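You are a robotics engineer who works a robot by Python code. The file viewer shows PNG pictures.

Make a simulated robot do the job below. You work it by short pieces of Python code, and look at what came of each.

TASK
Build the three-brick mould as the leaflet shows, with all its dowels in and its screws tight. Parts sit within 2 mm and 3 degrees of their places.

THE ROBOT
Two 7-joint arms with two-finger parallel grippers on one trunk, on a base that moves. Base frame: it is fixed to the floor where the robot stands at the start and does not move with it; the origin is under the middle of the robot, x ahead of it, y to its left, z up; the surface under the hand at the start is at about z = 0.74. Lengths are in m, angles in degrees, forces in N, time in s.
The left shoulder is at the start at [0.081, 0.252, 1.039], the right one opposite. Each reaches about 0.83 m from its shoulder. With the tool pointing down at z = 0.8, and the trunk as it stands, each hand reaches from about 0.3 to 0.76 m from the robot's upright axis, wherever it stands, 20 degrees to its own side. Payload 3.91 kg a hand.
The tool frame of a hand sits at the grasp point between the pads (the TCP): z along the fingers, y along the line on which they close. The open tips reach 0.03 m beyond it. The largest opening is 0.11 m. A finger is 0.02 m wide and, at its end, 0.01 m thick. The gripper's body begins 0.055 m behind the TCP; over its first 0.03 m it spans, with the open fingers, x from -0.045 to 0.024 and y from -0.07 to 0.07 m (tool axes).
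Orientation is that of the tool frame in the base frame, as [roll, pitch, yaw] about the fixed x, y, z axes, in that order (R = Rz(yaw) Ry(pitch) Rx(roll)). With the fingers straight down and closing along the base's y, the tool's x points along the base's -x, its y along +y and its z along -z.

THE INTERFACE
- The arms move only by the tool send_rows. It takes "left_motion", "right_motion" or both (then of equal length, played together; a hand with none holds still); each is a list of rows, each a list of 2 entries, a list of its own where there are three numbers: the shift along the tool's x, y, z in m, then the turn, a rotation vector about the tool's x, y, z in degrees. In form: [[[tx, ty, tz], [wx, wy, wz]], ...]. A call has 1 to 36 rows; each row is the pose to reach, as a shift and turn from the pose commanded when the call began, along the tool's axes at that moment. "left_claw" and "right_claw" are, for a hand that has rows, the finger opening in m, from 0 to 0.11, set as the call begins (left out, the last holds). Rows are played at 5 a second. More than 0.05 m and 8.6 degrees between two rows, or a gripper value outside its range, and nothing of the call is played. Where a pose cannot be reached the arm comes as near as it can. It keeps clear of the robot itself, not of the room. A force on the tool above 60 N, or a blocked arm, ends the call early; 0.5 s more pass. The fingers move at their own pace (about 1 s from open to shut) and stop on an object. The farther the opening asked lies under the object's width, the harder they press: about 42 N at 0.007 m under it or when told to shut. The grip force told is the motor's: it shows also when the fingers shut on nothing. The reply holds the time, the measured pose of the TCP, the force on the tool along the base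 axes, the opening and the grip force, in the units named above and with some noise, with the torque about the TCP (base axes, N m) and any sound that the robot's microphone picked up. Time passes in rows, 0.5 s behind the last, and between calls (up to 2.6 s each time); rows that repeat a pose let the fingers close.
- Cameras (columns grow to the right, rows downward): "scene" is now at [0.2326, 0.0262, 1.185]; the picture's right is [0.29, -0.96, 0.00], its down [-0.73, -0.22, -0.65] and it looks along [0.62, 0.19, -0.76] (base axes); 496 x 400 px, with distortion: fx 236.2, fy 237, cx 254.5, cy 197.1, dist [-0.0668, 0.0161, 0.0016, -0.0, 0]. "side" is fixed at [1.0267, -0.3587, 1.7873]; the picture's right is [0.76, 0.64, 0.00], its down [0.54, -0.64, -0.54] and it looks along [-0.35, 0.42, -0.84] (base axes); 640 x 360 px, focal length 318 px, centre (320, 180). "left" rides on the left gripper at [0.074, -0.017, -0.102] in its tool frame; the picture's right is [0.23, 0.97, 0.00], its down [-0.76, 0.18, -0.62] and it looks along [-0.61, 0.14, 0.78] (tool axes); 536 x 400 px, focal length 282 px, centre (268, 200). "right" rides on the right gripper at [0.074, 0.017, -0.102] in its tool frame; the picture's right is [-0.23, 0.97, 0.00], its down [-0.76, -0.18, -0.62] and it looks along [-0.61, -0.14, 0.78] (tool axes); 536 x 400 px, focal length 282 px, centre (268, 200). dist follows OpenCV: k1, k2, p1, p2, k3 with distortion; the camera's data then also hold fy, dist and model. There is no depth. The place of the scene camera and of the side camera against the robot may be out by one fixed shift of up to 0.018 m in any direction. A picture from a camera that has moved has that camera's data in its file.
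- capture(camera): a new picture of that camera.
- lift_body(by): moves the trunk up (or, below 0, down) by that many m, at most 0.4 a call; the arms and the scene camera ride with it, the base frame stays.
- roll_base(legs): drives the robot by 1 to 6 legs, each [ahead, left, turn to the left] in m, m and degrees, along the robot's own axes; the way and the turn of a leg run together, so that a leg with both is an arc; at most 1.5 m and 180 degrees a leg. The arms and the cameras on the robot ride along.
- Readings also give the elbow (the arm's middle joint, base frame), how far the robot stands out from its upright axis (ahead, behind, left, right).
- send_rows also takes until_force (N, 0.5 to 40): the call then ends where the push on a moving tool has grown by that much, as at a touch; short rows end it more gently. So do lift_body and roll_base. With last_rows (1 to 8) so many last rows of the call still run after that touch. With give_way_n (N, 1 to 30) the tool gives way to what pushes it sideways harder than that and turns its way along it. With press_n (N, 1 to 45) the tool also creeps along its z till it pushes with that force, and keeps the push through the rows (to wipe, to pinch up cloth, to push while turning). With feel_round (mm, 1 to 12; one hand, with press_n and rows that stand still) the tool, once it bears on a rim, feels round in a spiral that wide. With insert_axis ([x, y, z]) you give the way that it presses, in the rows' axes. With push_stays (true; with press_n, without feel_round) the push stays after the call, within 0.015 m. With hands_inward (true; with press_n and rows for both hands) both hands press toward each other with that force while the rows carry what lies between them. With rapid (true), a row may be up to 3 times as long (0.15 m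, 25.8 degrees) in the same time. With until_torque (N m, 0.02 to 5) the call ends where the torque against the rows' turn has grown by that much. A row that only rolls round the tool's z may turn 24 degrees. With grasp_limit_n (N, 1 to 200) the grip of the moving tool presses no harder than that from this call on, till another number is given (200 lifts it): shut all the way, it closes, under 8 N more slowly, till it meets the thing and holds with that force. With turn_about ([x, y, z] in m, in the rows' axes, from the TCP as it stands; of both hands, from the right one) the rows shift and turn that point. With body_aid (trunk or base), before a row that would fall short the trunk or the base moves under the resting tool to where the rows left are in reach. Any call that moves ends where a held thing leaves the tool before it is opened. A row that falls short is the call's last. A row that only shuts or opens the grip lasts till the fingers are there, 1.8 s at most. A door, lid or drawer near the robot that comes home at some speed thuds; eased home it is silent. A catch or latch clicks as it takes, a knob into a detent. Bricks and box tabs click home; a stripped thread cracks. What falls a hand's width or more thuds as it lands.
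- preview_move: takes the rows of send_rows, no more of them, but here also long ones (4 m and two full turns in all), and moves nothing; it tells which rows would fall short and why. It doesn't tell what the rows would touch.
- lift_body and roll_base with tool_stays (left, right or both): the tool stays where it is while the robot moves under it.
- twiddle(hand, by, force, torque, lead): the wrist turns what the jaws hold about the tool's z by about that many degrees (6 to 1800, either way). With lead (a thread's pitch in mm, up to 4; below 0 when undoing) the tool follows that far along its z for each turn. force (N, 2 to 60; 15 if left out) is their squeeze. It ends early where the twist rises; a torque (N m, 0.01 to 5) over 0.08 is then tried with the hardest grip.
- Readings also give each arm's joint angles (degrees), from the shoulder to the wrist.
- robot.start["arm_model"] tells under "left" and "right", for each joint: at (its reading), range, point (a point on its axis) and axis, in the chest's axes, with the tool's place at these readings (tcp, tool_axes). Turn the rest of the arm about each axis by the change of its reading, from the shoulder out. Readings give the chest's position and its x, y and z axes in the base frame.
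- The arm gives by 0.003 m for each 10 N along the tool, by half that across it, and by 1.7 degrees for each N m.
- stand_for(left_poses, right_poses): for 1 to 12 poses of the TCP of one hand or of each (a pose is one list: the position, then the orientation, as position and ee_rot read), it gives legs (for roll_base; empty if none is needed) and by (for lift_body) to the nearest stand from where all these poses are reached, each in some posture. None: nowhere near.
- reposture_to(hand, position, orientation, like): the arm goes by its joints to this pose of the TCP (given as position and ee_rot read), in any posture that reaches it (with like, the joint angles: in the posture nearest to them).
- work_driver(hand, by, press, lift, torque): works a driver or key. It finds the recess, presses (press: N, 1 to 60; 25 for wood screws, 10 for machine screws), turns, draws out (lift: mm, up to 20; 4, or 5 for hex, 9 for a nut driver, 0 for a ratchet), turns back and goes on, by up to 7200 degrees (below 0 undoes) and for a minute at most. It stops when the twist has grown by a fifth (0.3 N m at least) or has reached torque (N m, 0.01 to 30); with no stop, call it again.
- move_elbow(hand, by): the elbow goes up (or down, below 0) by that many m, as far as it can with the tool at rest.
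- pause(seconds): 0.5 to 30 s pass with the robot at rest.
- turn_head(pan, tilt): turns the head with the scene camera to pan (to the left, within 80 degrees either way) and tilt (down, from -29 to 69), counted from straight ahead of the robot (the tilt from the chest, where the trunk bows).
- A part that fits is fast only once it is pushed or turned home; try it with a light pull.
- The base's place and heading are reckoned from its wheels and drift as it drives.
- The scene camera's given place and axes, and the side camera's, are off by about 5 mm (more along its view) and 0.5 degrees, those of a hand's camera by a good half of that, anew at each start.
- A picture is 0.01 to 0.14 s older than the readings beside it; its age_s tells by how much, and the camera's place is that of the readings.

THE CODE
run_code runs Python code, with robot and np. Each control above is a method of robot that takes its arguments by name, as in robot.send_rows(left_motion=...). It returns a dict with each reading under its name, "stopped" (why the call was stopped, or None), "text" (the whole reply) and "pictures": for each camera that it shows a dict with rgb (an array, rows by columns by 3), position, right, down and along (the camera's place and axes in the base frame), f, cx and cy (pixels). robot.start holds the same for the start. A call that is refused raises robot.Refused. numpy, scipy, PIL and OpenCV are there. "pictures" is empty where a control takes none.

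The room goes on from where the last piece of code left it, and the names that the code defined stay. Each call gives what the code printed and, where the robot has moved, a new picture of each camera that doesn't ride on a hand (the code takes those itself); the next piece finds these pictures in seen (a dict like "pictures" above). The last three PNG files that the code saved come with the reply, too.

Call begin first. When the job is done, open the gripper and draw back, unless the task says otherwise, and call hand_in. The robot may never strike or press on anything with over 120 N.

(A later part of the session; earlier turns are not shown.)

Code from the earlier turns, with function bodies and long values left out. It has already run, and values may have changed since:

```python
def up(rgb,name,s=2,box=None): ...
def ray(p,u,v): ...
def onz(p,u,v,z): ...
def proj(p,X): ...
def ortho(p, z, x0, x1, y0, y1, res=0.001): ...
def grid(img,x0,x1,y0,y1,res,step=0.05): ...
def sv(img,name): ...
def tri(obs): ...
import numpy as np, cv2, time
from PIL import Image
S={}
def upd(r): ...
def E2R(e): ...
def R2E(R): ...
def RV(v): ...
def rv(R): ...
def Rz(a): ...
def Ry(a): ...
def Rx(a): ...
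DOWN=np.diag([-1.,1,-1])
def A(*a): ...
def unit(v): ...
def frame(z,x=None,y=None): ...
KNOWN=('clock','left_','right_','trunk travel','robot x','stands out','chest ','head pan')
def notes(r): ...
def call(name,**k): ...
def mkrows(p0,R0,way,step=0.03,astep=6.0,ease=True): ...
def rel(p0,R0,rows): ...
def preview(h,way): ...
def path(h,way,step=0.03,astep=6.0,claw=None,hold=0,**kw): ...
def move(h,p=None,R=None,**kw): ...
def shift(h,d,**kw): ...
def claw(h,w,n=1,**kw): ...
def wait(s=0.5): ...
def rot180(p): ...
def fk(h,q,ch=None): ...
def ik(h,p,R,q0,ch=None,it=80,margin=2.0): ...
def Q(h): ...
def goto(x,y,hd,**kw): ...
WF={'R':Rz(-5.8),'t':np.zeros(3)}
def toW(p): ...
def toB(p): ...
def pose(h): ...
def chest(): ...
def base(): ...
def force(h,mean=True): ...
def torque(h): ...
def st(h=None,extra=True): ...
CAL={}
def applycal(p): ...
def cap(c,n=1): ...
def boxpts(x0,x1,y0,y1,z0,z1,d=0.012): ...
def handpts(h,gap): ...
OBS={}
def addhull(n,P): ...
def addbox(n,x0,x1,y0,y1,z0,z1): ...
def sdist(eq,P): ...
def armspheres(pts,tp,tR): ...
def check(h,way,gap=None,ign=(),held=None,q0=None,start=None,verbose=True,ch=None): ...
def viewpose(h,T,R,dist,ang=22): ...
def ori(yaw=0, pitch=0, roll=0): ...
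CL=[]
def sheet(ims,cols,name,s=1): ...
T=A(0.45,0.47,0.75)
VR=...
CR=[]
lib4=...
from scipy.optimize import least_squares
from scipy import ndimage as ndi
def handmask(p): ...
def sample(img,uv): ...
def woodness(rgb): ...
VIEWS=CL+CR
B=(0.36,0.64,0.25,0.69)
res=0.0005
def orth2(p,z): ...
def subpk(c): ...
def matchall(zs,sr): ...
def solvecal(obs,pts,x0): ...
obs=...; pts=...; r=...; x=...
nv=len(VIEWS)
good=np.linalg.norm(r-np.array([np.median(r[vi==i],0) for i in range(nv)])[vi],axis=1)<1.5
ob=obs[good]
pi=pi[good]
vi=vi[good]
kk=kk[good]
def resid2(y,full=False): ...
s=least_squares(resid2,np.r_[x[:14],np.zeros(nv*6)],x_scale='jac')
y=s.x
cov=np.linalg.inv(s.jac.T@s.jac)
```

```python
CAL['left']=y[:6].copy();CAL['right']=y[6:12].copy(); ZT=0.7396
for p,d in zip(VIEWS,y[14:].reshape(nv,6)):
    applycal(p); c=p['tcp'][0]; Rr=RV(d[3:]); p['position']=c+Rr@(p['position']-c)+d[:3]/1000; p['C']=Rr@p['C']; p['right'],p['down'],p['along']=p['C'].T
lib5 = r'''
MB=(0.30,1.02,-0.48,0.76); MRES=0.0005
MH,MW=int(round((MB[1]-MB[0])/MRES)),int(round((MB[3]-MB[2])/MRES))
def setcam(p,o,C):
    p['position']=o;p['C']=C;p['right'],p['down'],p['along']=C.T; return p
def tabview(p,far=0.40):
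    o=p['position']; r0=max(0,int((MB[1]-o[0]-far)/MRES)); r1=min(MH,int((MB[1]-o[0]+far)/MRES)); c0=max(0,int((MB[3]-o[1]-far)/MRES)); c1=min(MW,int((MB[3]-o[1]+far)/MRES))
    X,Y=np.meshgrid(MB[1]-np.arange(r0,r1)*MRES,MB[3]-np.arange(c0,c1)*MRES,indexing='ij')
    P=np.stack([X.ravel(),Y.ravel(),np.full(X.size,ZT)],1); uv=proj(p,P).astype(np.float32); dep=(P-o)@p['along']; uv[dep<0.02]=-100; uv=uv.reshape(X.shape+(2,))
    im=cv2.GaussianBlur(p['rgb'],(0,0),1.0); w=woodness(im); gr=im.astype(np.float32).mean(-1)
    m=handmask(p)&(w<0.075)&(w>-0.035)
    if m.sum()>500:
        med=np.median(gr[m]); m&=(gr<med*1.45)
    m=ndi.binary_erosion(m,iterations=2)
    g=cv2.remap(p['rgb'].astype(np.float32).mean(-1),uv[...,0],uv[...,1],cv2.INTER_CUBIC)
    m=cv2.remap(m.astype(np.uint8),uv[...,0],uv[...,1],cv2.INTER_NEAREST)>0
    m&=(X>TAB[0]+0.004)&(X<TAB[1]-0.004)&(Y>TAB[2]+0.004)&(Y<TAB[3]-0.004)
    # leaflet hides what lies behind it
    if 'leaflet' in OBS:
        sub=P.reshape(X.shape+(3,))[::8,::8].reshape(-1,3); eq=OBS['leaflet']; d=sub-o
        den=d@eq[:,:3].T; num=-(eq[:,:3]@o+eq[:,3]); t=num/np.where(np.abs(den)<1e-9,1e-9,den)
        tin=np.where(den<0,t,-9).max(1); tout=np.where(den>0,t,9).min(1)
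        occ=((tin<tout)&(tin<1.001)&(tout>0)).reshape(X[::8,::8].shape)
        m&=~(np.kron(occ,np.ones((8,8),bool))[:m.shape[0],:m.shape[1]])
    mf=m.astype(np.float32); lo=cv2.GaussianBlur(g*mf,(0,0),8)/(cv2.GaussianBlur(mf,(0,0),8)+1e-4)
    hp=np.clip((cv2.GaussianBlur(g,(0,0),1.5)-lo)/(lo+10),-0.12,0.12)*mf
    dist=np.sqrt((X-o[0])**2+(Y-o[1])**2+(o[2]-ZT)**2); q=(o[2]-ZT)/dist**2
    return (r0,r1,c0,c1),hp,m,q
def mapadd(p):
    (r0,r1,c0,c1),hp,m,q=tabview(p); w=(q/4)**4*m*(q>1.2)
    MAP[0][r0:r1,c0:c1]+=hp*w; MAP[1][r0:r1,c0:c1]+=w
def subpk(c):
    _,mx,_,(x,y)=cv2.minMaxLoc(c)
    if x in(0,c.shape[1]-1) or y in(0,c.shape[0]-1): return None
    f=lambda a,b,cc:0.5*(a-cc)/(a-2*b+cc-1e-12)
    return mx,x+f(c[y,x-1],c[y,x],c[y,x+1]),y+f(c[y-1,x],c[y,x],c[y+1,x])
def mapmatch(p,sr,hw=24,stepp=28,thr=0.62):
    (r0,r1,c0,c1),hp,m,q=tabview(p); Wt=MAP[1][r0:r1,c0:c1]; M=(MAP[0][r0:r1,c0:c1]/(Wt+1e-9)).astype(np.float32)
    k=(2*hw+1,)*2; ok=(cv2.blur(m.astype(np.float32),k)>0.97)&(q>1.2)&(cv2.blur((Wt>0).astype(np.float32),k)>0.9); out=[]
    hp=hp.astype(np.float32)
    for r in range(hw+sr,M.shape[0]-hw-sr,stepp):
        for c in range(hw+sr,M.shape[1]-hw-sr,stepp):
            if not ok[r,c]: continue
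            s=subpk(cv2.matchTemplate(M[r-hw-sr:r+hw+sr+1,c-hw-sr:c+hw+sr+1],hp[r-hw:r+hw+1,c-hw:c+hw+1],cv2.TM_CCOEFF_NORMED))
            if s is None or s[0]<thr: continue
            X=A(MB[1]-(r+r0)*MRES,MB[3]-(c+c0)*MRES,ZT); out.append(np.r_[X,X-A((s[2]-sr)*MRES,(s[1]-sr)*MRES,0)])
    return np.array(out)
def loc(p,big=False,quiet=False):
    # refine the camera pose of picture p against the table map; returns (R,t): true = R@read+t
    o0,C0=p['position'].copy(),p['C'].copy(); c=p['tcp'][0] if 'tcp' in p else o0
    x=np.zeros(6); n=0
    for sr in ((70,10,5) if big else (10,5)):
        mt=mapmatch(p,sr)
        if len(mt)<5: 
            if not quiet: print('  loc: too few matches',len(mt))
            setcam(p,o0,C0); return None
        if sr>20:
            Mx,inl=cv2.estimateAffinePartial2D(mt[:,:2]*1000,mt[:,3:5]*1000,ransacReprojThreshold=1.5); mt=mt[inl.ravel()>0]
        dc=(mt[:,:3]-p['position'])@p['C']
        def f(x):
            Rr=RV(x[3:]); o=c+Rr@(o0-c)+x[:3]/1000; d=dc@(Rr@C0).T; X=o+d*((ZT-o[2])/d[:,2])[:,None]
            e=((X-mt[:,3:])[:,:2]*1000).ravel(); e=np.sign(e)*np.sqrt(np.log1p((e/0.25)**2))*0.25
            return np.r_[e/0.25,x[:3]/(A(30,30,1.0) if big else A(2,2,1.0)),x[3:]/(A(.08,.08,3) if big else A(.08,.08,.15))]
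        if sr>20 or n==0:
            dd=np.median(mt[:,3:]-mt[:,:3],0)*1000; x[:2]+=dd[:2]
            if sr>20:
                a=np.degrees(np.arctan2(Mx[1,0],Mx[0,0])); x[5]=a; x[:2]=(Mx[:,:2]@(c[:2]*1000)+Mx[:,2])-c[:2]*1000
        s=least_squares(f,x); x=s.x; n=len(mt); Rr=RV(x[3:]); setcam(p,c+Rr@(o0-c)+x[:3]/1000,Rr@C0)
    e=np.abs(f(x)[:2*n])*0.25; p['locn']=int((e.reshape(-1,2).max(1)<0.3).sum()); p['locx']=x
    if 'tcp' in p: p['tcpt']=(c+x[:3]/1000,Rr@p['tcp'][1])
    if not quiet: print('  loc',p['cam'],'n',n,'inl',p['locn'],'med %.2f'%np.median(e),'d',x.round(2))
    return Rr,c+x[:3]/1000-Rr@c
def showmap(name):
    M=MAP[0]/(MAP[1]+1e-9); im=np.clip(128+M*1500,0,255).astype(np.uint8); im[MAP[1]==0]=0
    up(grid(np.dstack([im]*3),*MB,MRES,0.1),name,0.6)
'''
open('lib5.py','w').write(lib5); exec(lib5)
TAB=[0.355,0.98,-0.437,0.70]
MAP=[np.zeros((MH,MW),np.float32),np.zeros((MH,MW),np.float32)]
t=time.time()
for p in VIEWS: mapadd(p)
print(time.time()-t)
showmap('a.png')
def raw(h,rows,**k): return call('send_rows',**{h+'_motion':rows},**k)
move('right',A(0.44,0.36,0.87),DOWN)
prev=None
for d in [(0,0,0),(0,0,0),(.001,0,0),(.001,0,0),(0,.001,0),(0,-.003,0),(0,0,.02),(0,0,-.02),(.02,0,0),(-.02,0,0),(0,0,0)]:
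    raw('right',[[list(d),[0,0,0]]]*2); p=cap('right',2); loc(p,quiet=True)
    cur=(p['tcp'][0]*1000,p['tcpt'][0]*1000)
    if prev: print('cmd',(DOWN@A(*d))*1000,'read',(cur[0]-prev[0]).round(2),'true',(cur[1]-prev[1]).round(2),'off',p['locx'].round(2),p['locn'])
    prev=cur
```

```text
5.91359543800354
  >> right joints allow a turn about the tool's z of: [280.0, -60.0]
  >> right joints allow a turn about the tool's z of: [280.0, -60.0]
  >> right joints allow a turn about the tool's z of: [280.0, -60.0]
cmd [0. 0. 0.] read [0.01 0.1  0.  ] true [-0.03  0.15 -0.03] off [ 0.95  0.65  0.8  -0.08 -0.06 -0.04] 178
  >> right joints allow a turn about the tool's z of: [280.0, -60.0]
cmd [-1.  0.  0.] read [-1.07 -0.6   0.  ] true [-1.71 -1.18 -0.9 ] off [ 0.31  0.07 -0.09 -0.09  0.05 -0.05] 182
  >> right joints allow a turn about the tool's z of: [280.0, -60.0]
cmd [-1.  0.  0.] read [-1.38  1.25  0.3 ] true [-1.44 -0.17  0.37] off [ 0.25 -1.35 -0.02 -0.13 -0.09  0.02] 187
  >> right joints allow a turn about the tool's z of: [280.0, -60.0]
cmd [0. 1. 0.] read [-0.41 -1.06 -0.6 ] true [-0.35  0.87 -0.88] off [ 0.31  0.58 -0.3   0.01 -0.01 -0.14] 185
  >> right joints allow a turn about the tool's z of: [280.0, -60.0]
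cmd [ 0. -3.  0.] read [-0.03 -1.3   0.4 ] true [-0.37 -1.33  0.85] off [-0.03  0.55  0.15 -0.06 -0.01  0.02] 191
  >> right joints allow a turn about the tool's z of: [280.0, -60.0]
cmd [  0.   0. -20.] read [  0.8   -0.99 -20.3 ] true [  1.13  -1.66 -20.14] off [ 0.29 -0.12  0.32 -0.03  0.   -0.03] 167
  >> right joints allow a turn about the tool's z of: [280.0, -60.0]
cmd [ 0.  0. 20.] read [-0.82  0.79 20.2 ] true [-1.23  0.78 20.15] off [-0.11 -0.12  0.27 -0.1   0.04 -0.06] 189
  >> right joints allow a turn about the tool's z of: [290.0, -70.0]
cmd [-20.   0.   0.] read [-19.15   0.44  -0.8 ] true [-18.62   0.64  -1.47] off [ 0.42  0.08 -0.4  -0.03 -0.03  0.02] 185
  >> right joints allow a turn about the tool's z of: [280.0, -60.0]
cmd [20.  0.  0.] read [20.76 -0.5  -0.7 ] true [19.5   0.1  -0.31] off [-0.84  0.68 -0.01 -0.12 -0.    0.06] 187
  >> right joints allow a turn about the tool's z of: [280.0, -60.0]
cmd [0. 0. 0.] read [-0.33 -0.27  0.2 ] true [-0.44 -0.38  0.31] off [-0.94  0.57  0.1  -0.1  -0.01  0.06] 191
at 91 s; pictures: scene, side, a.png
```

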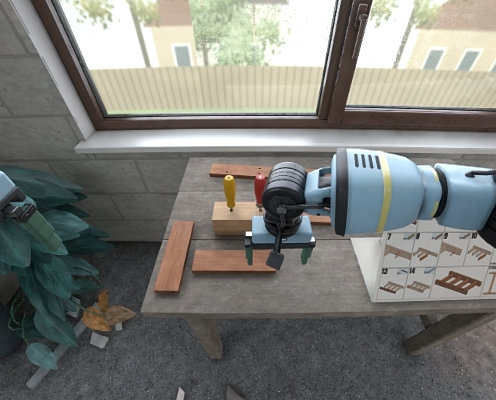

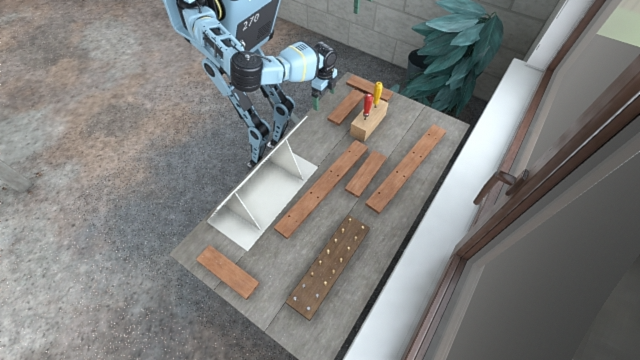

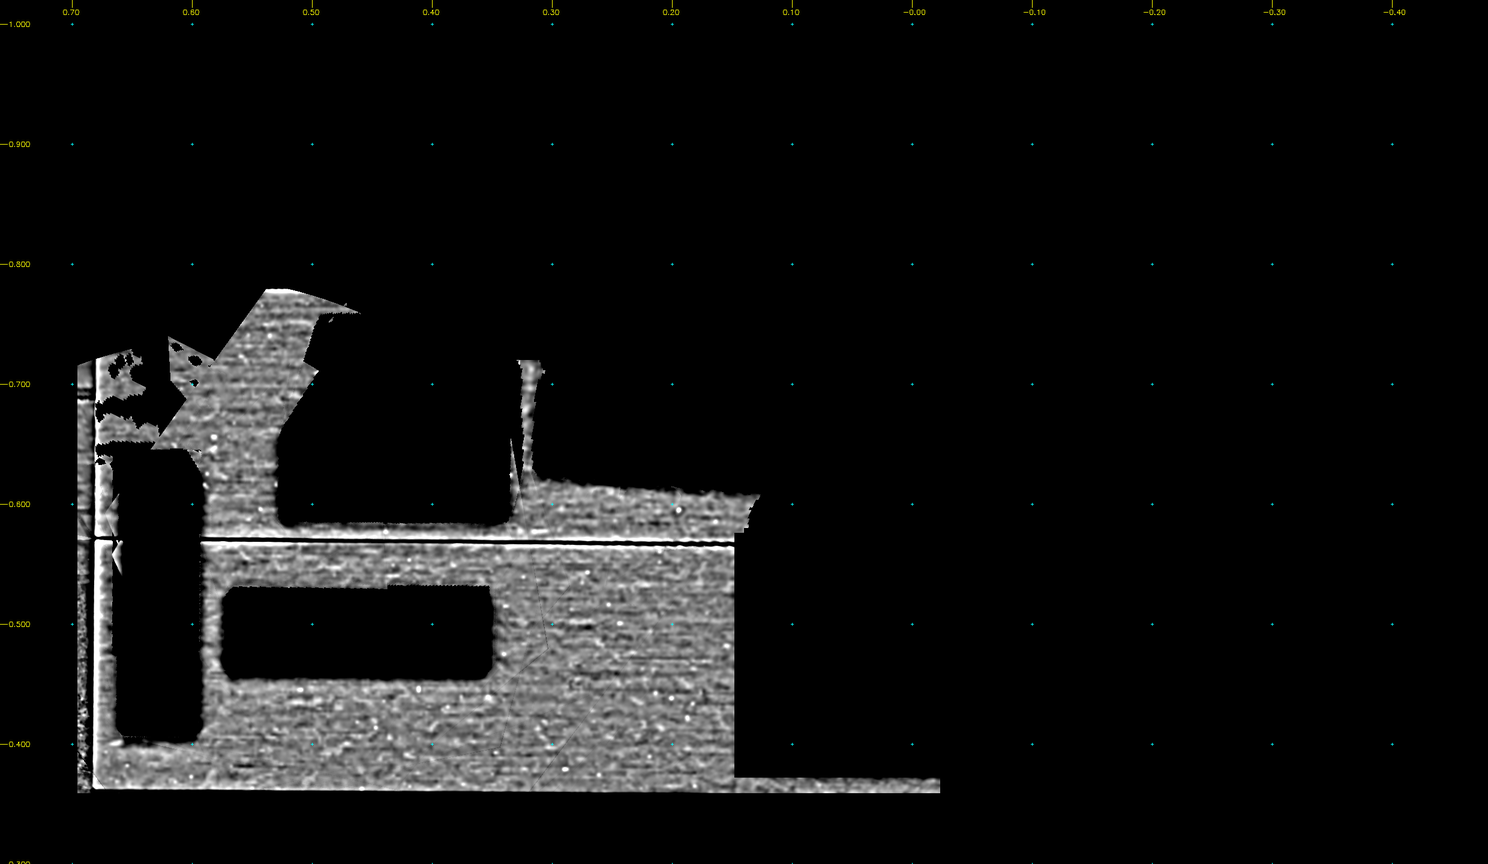

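```python
lib6 = r'''
import itertools
def boxedges(dims):
    h=np.array(dims)/2; E=[]
    for a in range(3):
        b,c=[i for i in range(3) if i!=a]
        for sb in(-1,1):
            for sc in(-1,1):
                p0=np.zeros(3);p0[a]=-1;p0[b]=sb;p0[c]=sc;p1=p0.copy();p1[a]=1
                n1=np.zeros(3);n1[b]=sb;n2=np.zeros(3);n2[c]=sc;E.append((p0,p1,n1,n2))
    return E
def prep(p):
    if 'w' not in p:
        im=p['rgb'].astype(np.float32); p['w']=woodness(cv2.GaussianBlur(im,(0,0),0.6)); p['im']=cv2.GaussianBlur(im,(0,0),0.6); p['mask']=handmask(p).astype(np.float32)
    return p
def edgeobs(p,c,R,dims,sr,step=0.004,internal=True,skip=None,margin=0.003):
    prep(p); h=np.array(dims)/2; oc=R.T@(p['position']-c); out=[]
    for p0,p1,n1,n2 in boxedges(dims):
        if skip and skip(p0,p1): continue
        mid=(p0+p1)/2*h; v=unit(oc-mid); f1,f2=v@n1,v@n2
        if max(f1,f2)<0.03: continue
        sil=min(f1,f2)<0
        if not sil and not internal: continue
        Ln=np.linalg.norm((p1-p0)*h); n=max(3,int(Ln/step)); t=np.linspace(margin/Ln,1-margin/Ln,n)
        U=p0+(p1-p0)*t[:,None]; X=c+(U*h)@R.T
        dep=(X-p['position'])@p['along']; k=dep>0.04
        if k.sum()<2: continue
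        U,X,dep=U[k],X[k],dep[k]
        uv=proj(p,X); tg=proj(p,X+R@unit(p1-p0)*0.001)-uv; tg/=np.linalg.norm(tg,axis=1)[:,None]+1e-12; nr=np.c_[-tg[:,1],tg[:,0]]
        ins=proj(p,X-R@(n1+n2)*0.001)-uv; nr*=-np.sign((ins*nr).sum(1))[:,None]
        s=np.arange(-sr-2,sr+2.01,0.5); G=uv[:,None]+nr[:,None]*s[None,:,None]
        okm=sample(p['mask'],G).min(1)>0.99
        Im=sum(sample(p['im'],G+tg[:,None]*o) for o in(-1,0,1))/3; Wd=woodness(Im)
        g=np.linalg.norm(Im[:,2:]-Im[:,:-2],axis=2)/(Im[:,1:-1].mean(2)+40)
        for i in np.where(okm)[0]:
            wi,wo=Wd[i,:-8],Wd[i,8:]; gi=g[i,3:-3]
            if sil: sc=gi*((wi>0.09)&(wo<wi*0.62))
            else: sc=gi*((wi>0.09)&(wo>0.09))
            sc=sc*np.exp(-0.5*(s[4:-4]/(sr*1.2))**2)
            j=int(sc.argmax())
            if sc[j]<(0.06 if sil else 0.05): continue
            j+=3; a,b,cc=g[i,j-1],g[i,j],g[i,j+1]
            if b<a or b<cc: continue
            off=s[j+1]+0.25*(a-cc)/(a-2*b+cc-1e-9)
            out.append((U[i],uv[i]+nr[i]*off,nr[i],sil))
    return out
def fitbox(ps,c,R,dims,free='xyw',srs=(8,4,2.5),quiet=False,**kw):
    # free: x y z shifts, u v w turns (world axes), a b c dims
    c=np.array(c,float);dims=np.array(dims,float);idx=['xyzuvwabc'.index(k) for k in free]
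    for sr in srs:
        OB=[]
        for p in ps:
            o=edgeobs(p,c,R,dims,sr,**kw)
            if o: OB.append((p,*[np.array(z) for z in zip(*o)]))
        if not OB: print('  fitbox: no edges'); return c,R,dims
        def un(y):
            x=np.zeros(9);x[idx]=y;return c+x[:3]/1000,RV(x[3:6])@R,dims+x[6:]/1000
        def f(y):
            cc,RR,dd=un(y); return np.r_[np.concatenate([((proj(p,cc+(U*dd/2)@RR.T)-uv)*nr).sum(1) for p,U,uv,nr,sl in OB]),y*0.02]
        s=least_squares(f,np.zeros(len(idx)),loss='cauchy',f_scale=max(0.35,sr/6)); c,R,dims=un(s.x)
    e=s.fun[:-len(idx)]; sd=np.sqrt(np.diag(np.linalg.pinv(s.jac.T@s.jac)))*0.5
    if not quiet: print('  box c',c,'rv',rv(R).round(2),'dims',dims,'n',len(e),'med %.2f'%np.median(np.abs(e)),'sd',sd.round(2))
    return c,R,dims
def draw(p,boxes=(),pts=(),s=3,box=None,flip=None,lines=()):
    im=np.array(Image.fromarray(p['rgb']).resize((p['rgb'].shape[1]*s,p['rgb'].shape[0]*s),Image.LANCZOS))
    q=lambda X:tuple(np.round(((proj(p,X)[0]+0.5)*s-0.5)*16).clip(-1e6,1e6).astype(int).tolist())
    fr=lambda X:(np.array(X)-p['position'])@p['along']>0.03
    for c,R,dims in boxes:
        h=np.array(dims)/2; oc=R.T@(p['position']-c)
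        for p0,p1,n1,n2 in boxedges(dims):
            v=oc-(p0+p1)/2*h
            if max(v@n1,v@n2)<0: continue
            for t in np.linspace(0,1,max(3,int(np.linalg.norm((p1-p0)*h)/0.005))):
                X=c+R@((p0+(p1-p0)*t)*h)
                if fr(X): cv2.circle(im,q(X),16,(0,255,255),-1,cv2.LINE_AA,4)
    for X in pts:
        if fr(X): cv2.circle(im,q(X),24,(255,0,255),-1,cv2.LINE_AA,4)
    for a,b in lines:
        if fr(a) and fr(b): cv2.line(im,q(a),q(b),(0,255,0),1,cv2.LINE_AA,4)
    if box is not None: im=im[max(0,int(box[1]*s)):int(box[3]*s),max(0,int(box[0]*s)):int(box[2]*s)]
    if flip or (flip is None and p['cam'] in('left','right')): im=im[::-1,::-1].copy()
    return im
def zoom(p,X,w=60,s=6,**k):
    u,v=proj(p,X)[0]; u=int(np.clip(u,w,p['rgb'].shape[1]-w)); v=int(np.clip(v,w,p['rgb'].shape[0]-w))
    return draw(p,s=s,box=(u-w,v-w,u+w,v+w),**k)
'''
open('lib6.py','w').write(lib6); exec(lib6)
TAB=[0.362,0.98,-0.45,0.680]
MAP[0][:, :int((MB[3]-0.676)/MRES)]=0; MAP[1][:, :int((MB[3]-0.676)/MRES)]=0
for p in VIEWS: p.pop('mask',None)
pA=fitbox(VIEWS,A(0.494,0.463,ZT+0.009),Rz(90),(0.225,0.065,0.018),'xyzwabc',srs=(10,5,2.5))
pB=fitbox(VIEWS,A(0.523,0.628,ZT+0.009),Rz(0),(0.225,0.065,0.018),'xyzwabc',srs=(10,5,2.5))
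sv(draw(CL[2],[pA,pB],box=(0,60,536,260)),'a.png')
sv(draw(CR[6],[pA,pB],box=(0,0,536,260)),'b.png')
B=(0.33,0.80,0.05,0.72)
sv(grid(ortho(CR[0],ZT,*B,0.0005),*B,0.0005,0.05),'c.png')
```

```text
box c [0.4919 0.4628 0.7486] rv [ 0.    0.   89.41] dims [0.2188 0.0616 0.0172] n 3912 med 0.08 sd [0.03 0.02 0.05 0.01 0.05 0.03 0.06]
  box c [0.5179 0.6262 0.7485] rv [ 0.    0.   -0.47] dims [0.2198 0.0616 0.0165] n 2338 med 0.11 sd [0.08 0.02 0.04 0.01 0.15 0.04 0.06]
at 91 s; pictures: a.png, b.png, c.png
```

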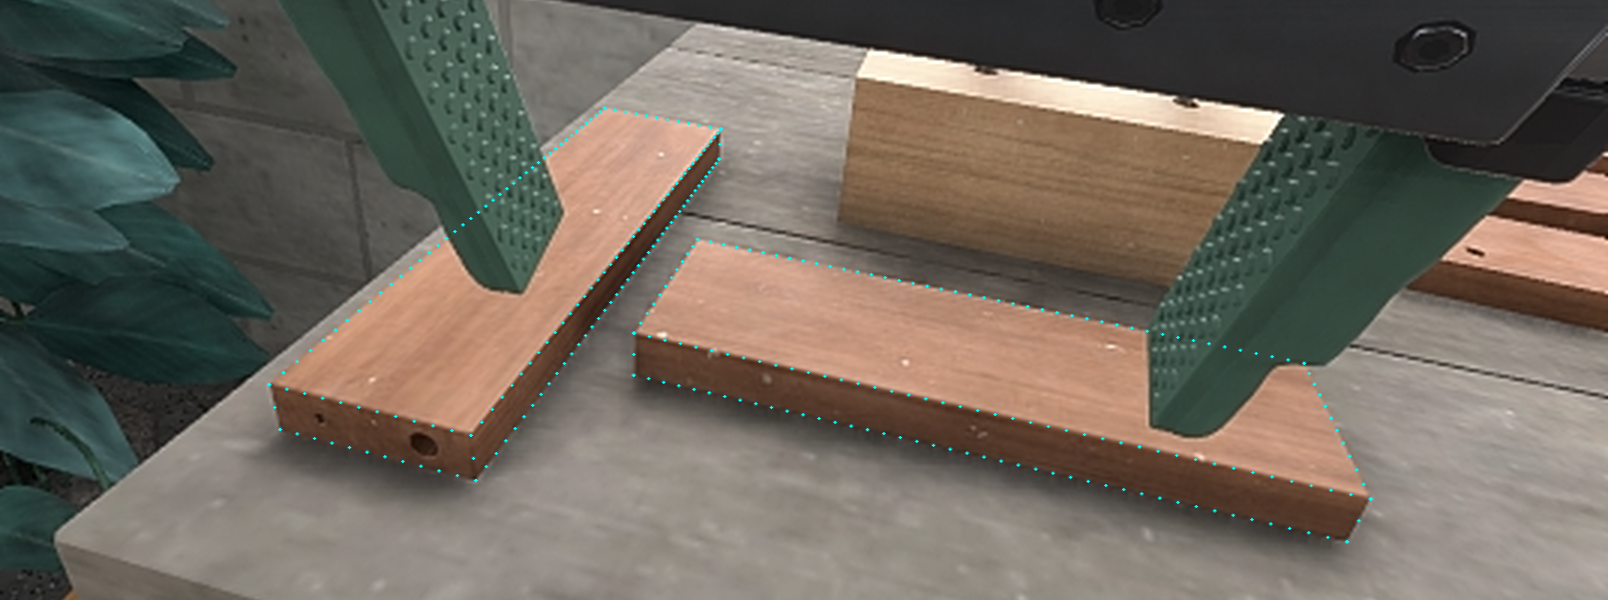

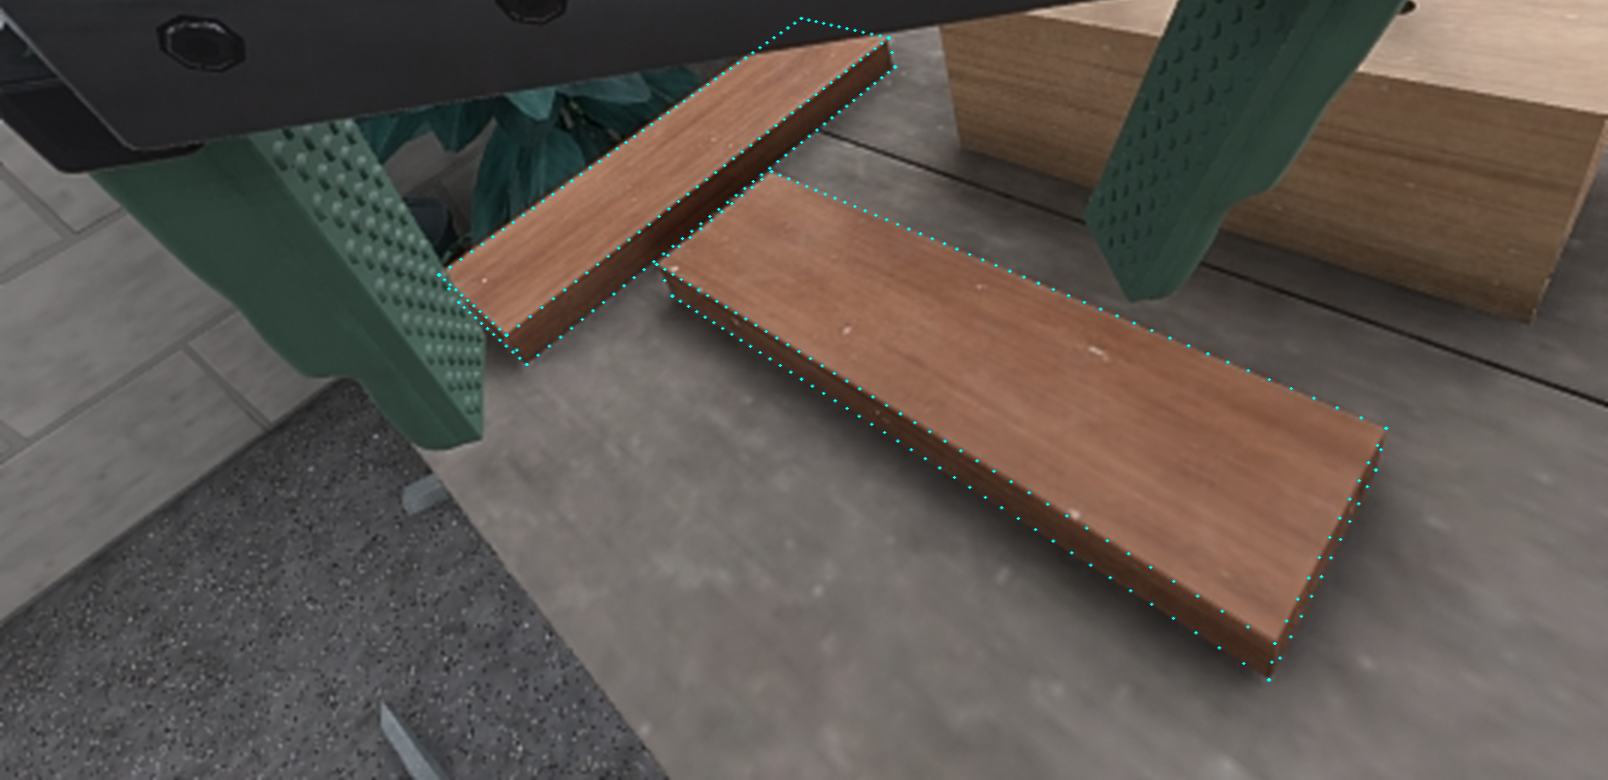

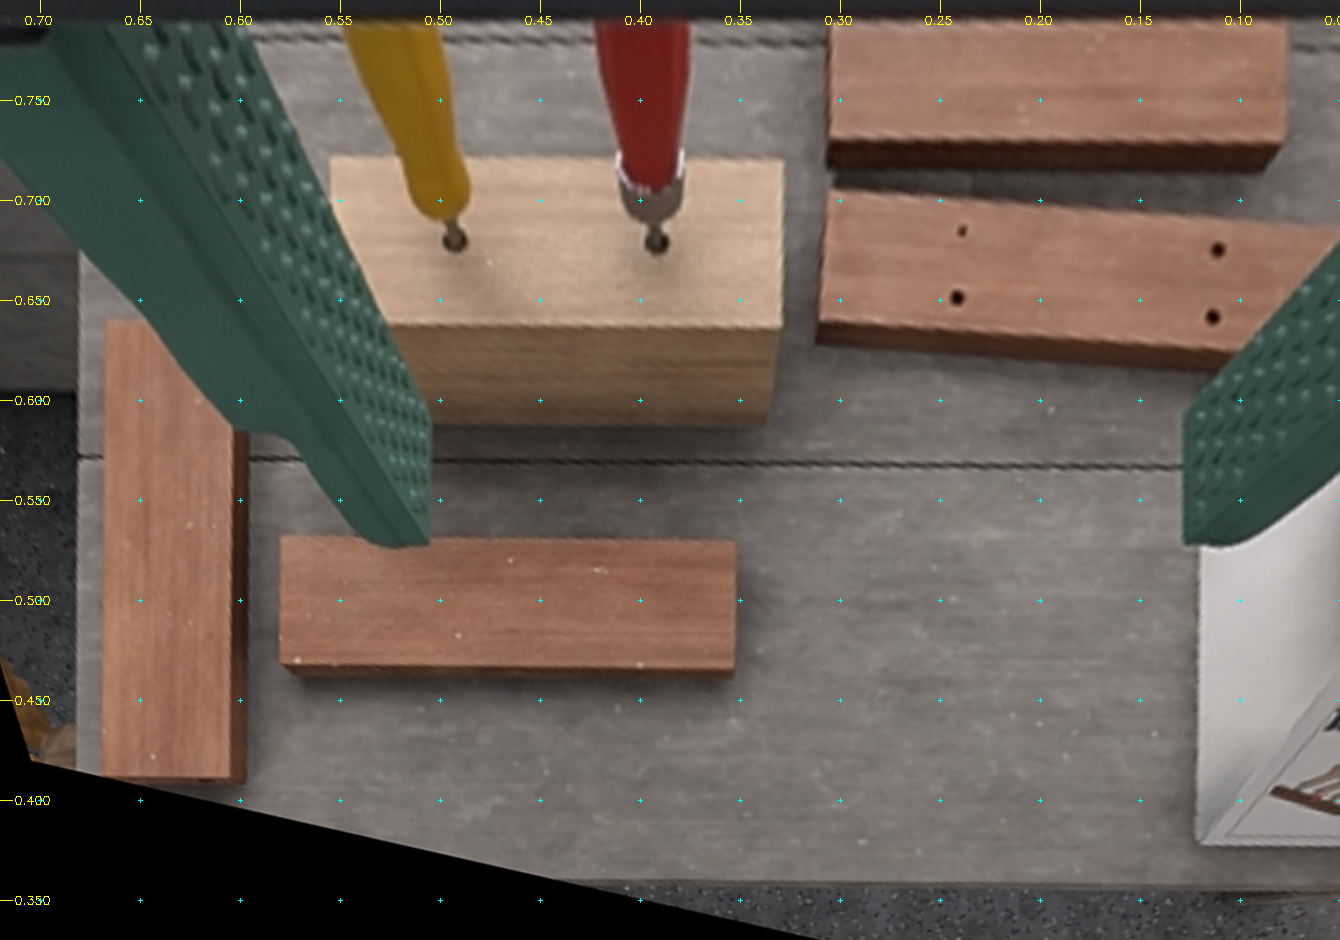

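```python
lib7 = r'''
CMD={}
def cmdpose(h):
    if CMD.get(h) is None: return pose(h)
    p,R=CMD[h]; return toW(p),WF['R']@R
def setcmd(h,p,R): CMD[h]=(toB(p),WF['R'].T@R)
def notes(r):
    for l in r['text'].split('\n'):
        if l.strip() and not l.startswith(KNOWN) and 'joints allow' not in l: print('  >>',l)
def call(name,**k):
    r=getattr(robot,name)(**k); upd(r); notes(r)
    if name in('roll_base','lift_body'): CMD.clear()
    elif name in('twiddle','work_driver','reposture_to'): CMD[k['hand']]=None
    return r
SOFT=('press_n','give_way_n','feel_round','turn_about','body_aid')
def path2(ways,step=0.03,astep=6.0,claws={},hold=0,**kw):
    P0={h:cmdpose(h) for h in ways}
    if len(ways)==1: rows={h:mkrows(*P0[h],w,step,astep) for h,w in ways.items()}
    else:
        rows={h:[] for h in ways}; cur=dict(P0)
        for i in range(len(list(ways.values())[0])):
            n=max(len(mkrows(*cur[h],[w[i]],step,astep)) for h,w in ways.items())
            for h,w in ways.items():
                pp,RR=cur[h]; p=pp if w[i][0] is None else np.array(w[i][0],float); R=RR if w[i][1] is None else w[i][1]; ww=rv(RR.T@R)
                rows[h]+=[(pp+(p-pp)*k/n,RR@RV(ww*k/n)) for k in range(1,n+1)]; cur[h]=(p,R)
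    for h in rows: rows[h]+=[rows[h][-1]]*hold
    first=True; N=len(list(rows.values())[0])
    for i in range(0,N,36):
        k={h+'_motion':rel(*P0[h],rows[h][i:i+36]) for h in rows}
        if first: k.update({h+'_claw':w for h,w in claws.items() if w is not None})
        r=call('send_rows',**k,**kw); first=False
        for h in rows: P0[h]=rows[h][i:i+36][-1]; setcmd(h,*P0[h])
        if r['stopped'] or any(s in kw for s in SOFT):
            for h in rows: CMD[h]=None
        if r['stopped']: print('  stopped:',r['stopped']); return r
    for h in rows:
        if CMD.get(h) is not None:
            p,R=pose(h); pc,Rc=cmdpose(h); e=np.linalg.norm(p-pc); a=np.linalg.norm(rv(R@Rc.T)); F=np.linalg.norm(force(h))
            if e>0.004+F*0.0003 or a>2.5: print('  !!',h,'off its aim by',((p-pc)*1000).round(1),round(a,1),'F',force(h).round(1))
            elif F<2.5 and np.linalg.norm(torque(h))<0.1 and len(rows[h])>2: setcmd(h,pc+0.25*(p-pc),RV(0.25*rv(R@Rc.T))@Rc)
    return r
def path(h,way,claw=None,**kw): return path2({h:way},claws={h:claw},**kw)
def move(h,p=None,R=None,**kw): return path(h,[(p,R)],**kw)
def shift(h,d,**kw):
    p,R=cmdpose(h); return move(h,p+np.array(d,float),R,**kw)
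def go(h,way,clear=0.012,ign=(),held=None,gap=None,**kw):
    if gap is None and kw.get('claw') is not None: gap=max(kw['claw'],S[h+'_finger_gap'])
    d,f,q=check(h,way,ign=ign,held=held,gap=gap,verbose=False)
    t=preview(h,way)
    if d<clear or 'every row' not in t:
        check(h,way,ign=ign,held=held,gap=gap); print(t); raise RuntimeError('path not clear')
    r=path(h,way,**kw)
    if r['stopped'] and 'until_force' not in kw: st(h); raise RuntimeError('stopped')
    return r
def look(h,n=2,add=False,big=False,quiet=False):
    p=cap(h,n); T=loc(p,big=big,quiet=quiet); p['T']=T
    if T is not None and add and p['locn']>=10: mapadd(p)
    return p
'''
open('lib7.py','w').write(lib7); exec(lib7)
addhull('leaflet',[(x,y,z) for y in(-0.325,0.125) for x,z in((0.372,0.74),(0.575,0.74),(0.515,1.022),(0.535,1.022))])
addbox('table',0.357,0.99,-0.46,0.683,0.68,ZT)
addbox('block',0.586,0.662,0.334,0.537,0.74,0.817)
addbox('drivers',0.60,0.645,0.365,0.505,0.74,0.95)
sheet([zoom(CL[5],pA[0]+A(0,0.11,0),50,5),zoom(CL[6],pA[0]+A(0,0.11,0),50,5),zoom(CR[6],pA[0]-A(0,0.11,0),50,5)],3,'a.png')
go('right',[(A(0.46,0.36,1.0),DOWN),(A(0.55,0.42,1.02),DOWN)]); V1=look('right',3,add=True)
go('right',[(A(0.62,0.40,1.02),ori(0,10,0))]); V2=look('right',3,add=True)
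st('right')
call('turn_head',pan=-70,tilt=45)
sheet([rot180(V1),rot180(V2)],1,'b.png',2)
```

```text
loc right n 176 inl 172 med 0.08 d [-1.08  0.73  0.45 -0.01  0.01 -0.09]
  loc right n 95 inl 86 med 0.07 d [-0.41 -0.95 -0.08 -0.05 -0.02 -0.11]
right p [0.6218 0.3989 1.0198] z [ 0.168  0.002 -0.986] y [-0.002  1.     0.002] F [ 0.3  0.8 -0.1] T [ 0.02  0.02 -0.02] gap 0.11 gf 0.1
    q [119.1, 0.2, -92.3, 45.4, -91.5, 85.2, -135.2] elbow [0.352 0.206 1.193]
at 96 s; pictures: scene, side, a.png, b.png
```

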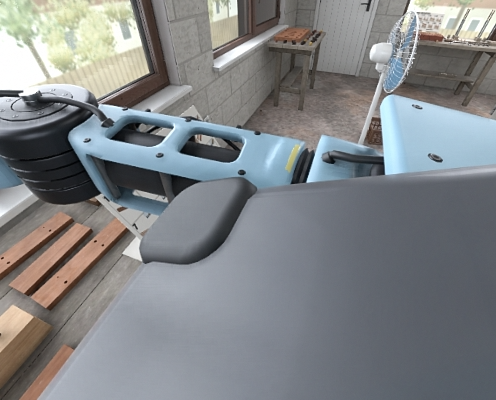

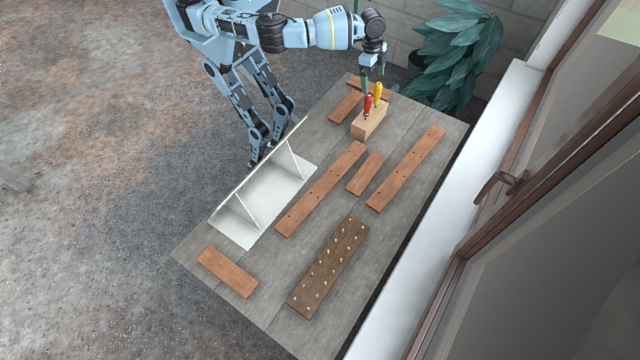

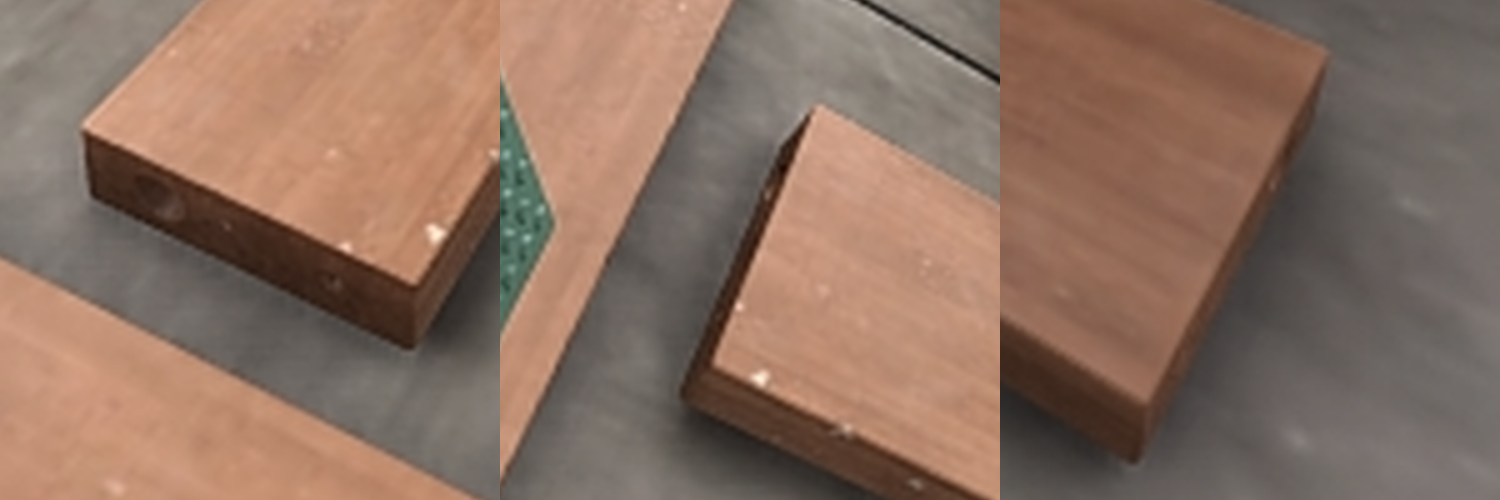

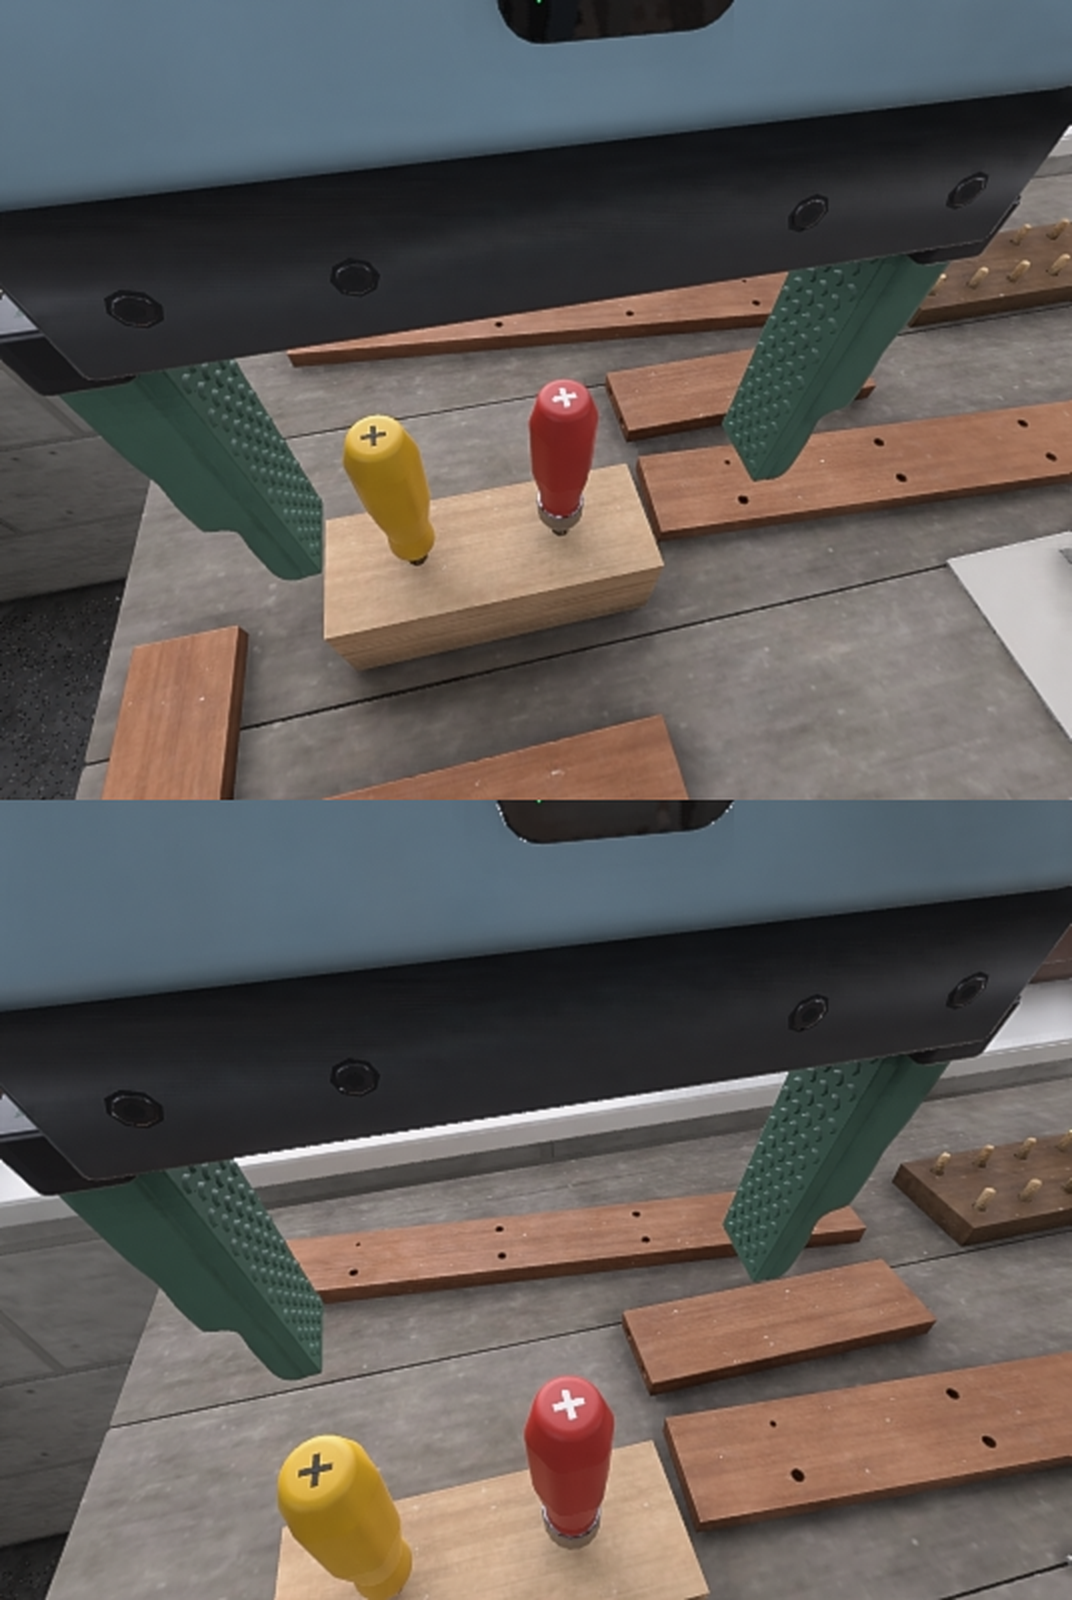

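```python
sc=cap('scene',3)
print('fan base',onz(CR[9],535-512,399-200,0.02))
print('pole',[onz(sc,366,140,z) for z in (0.3,0.4,0.5,0.6)])
sd=cap('side',4)
print('plant pot',onz(sd,418,58,0.25),'leaves',onz(sd,430,100,0.5),onz(sd,395,92,0.4),onz(sd,450,50,0.8))
f=lambda u,v:(535.5-u/2,399.5-v/2)
print('red top',tri([(V1,*f(564.5,397)),(V2,*f(568.5,1405-800))]),'yellow top',tri([(V1,*f(373.5,436)),(V2,*f(316,1470-800))]))
CR0=CR[0]
def fromortho(p,X,Y): return (p,*proj(p,A(X,Y,ZT))[0])
print('red hole',tri([(V1,*f(560,531)),fromortho(CR0,0.679,0.392)]),'yellow hole',tri([(V1,*f(417,559)),fromortho(CR0,0.680,0.493)]))
PD=A(0.220,0.062,0.018)
for n,c,w,d in (('r1',A(0.65,0.06,ZT+.009),86,(0.5,0.062,0.018)),('pC',A(0.745,0.20,ZT+.009),89.5,PD),('r2',A(0.86,0.33,ZT+.009),85,(0.5,0.062,0.018))):
    print(n,[onz(V2,*f(u,v-800),ZT+.018) for u,v in dict(r1=[(665,1418),(700,1519),(797,1475),(773,1423),(988,1442),(952,1393)],pC=[(623,1312),(885,1261),(935,1322),(652,1385)],r2=[(353,1272),(501,1255),(646,1239),(865,1228)])[n]])
print('tray',[onz(V2,*f(u,v-800),ZT+.02) for u,v in [(902,1164),(969,1228)]])
go('right',[(A(0.46,0.36,1.08),DOWN),(A(0.33,0.25,1.12),DOWN)])
go('left',[(A(0.33,0.62,1.12),DOWN)])
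call('turn_head',pan=-62,tilt=30)
```

```text
fan base [-0.1388 -1.3554  0.02  ]
pole [array([-0.2061, -1.5685,  0.3   ]), array([-0.1766, -1.3829,  0.4   ]), array([-0.1472, -1.1973,  0.5   ]), array([-0.1177, -1.0118,  0.6   ])]
plant pot [0.4147 1.7125 0.25  ] leaves [0.7286 1.0432 0.5   ] [0.4955 1.1023 0.4   ] [0.7251 1.0851 0.8   ]
red top (array([0.6202, 0.3923, 0.9381]), [2e-05, 2e-05]) yellow top (array([0.6192, 0.4715, 0.9362]), [1e-05, 1e-05])
red hole (array([0.6188, 0.3898, 0.813 ]), [0.00058, 0.00058]) yellow hole (array([0.6203, 0.474 , 0.8125]), [0.00041, 0.00041])
r1 [array([0.6894, 0.309 , 0.7576]), array([0.629 , 0.3129, 0.7576]), array([0.6379, 0.2472, 0.7576]), array([0.6701, 0.2442, 0.7576]), array([0.6285, 0.125 , 0.7576]), array([0.661 , 0.1218, 0.7576])]
pC [array([0.7753, 0.3073, 0.7576]), array([0.771 , 0.0876, 0.7576]), array([0.7112, 0.0922, 0.7576]), array([0.7133, 0.3085, 0.7576])]
r2 [array([0.8689, 0.5094, 0.7576]), array([0.8563, 0.3868, 0.7576]), array([0.8429, 0.2631, 0.7576]), array([0.8077, 0.0791, 0.7576])]
tray [array([ 0.8726, -0.0068,  0.7596]), array([ 0.7843, -0.001 ,  0.7596])]
at 102 s; pictures: scene, side
```

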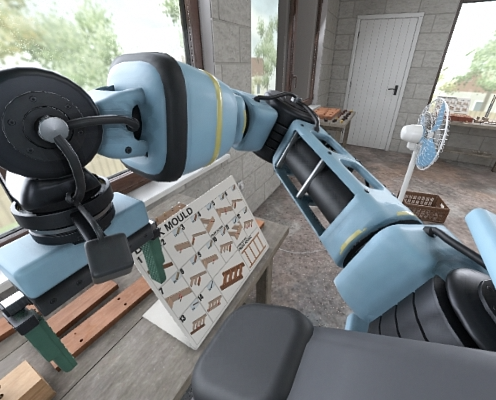

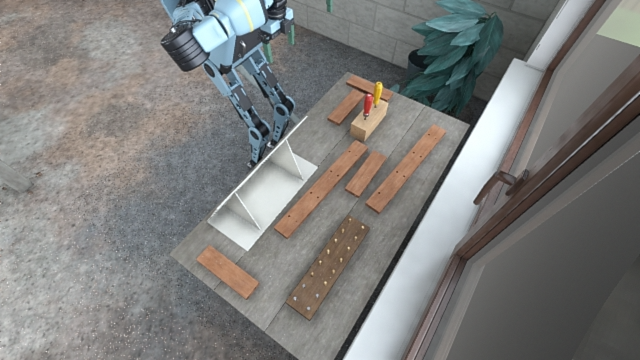

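```python
lib8 = r'''
def goto(x,y,hd,**kw):
    b=base(); d=Rz(-b[2])@A(x-b[0],y-b[1],0); legs=[]
    if np.hypot(d[0],d[1])>0.004: legs.append([float(d[0]),float(d[1]),0])
    if abs(hd-b[2])>0.8: legs.append([0,0,float(hd-b[2])])
    if not legs: return
    r=call('roll_base',legs=legs,**kw)
    if r['stopped']: raise RuntimeError('base stopped: '+r['stopped'])
    return r
def reloc(h,big=True,gain=1.0,add=False,minn=10):
    p=look(h,2,big=big)
    if p['T'] is None or p['locn']<minn: raise RuntimeError('no localisation')
    x=p['locx']; c=p['tcp'][0]; Rr=Rz(x[5]*gain if big else 0); t=c+A(x[0],x[1],0)*gain/1000-Rr@c
    WF['R']=Rr@WF['R']; WF['t']=Rr@WF['t']+t
    if add: mapadd(p)
    return p
def addpart(n,c,R,d):
    addhull(n,[c+R@(np.array(s)*np.array(d)/2) for s in itertools.product((-1,1),repeat=3)])
def heldbox(h,c,R,d,tp=None):
    p,Rt=pose(h) if tp is None else tp; d=np.array(d)/2
    return ((boxpts(-d[0],d[0],-d[1],d[1],-d[2],d[2],0.015)@R.T+c)-p)@Rt
def touch(h,d,f=4,step=0.002,**kw):
    r=shift(h,d,step=step,until_force=f,**kw); return r
'''
open('lib8.py','w').write(lib8); exec(lib8)
addbox('drivers',0.602,0.638,0.372,0.492,0.74,0.94)
addbox('plant',0.35,1.0,1.0,1.6,0,0.9)
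call('turn_head',pan=0,tilt=50)
goto(0.06,0.47,0)
print(base())
go('left',[(A(0.47,0.60,0.93),ori(0))])
p=reloc('left'); print(WF,base())
pB=fitbox([p],pB[0],pB[1],PD,'xyw'); pA=fitbox([p],pA[0],pA[1],PD,'xyw')
sv(draw(p,[pA,pB],s=2),'a.png')
```

```text
[ 0.0624  0.4715 -0.5   ]
  loc left n 12 inl 12 med 0.07 d [ 0.44 -0.42  0.18 -0.01 -0.   -0.16]
{'R': array([[ 0.9946,  0.1039,  0.    ],
       [-0.1039,  0.9946,  0.    ],
       [ 0.    ,  0.    ,  1.    ]]), 't': array([-0.0013,  0.0009,  0.    ])} [ 0.0627  0.4723 -0.6638]
  box c [0.5187 0.6265 0.7485] rv [ 0.    0.   -0.71] dims [0.22  0.062 0.018] n 133 med 0.32 sd [0.12 0.09 0.07]
  box c [0.4922 0.4612 0.7486] rv [ 0.    0.   89.23] dims [0.22  0.062 0.018] n 156 med 0.15 sd [0.05 0.14 0.05]
at 107 s; pictures: scene, side, a.png
```

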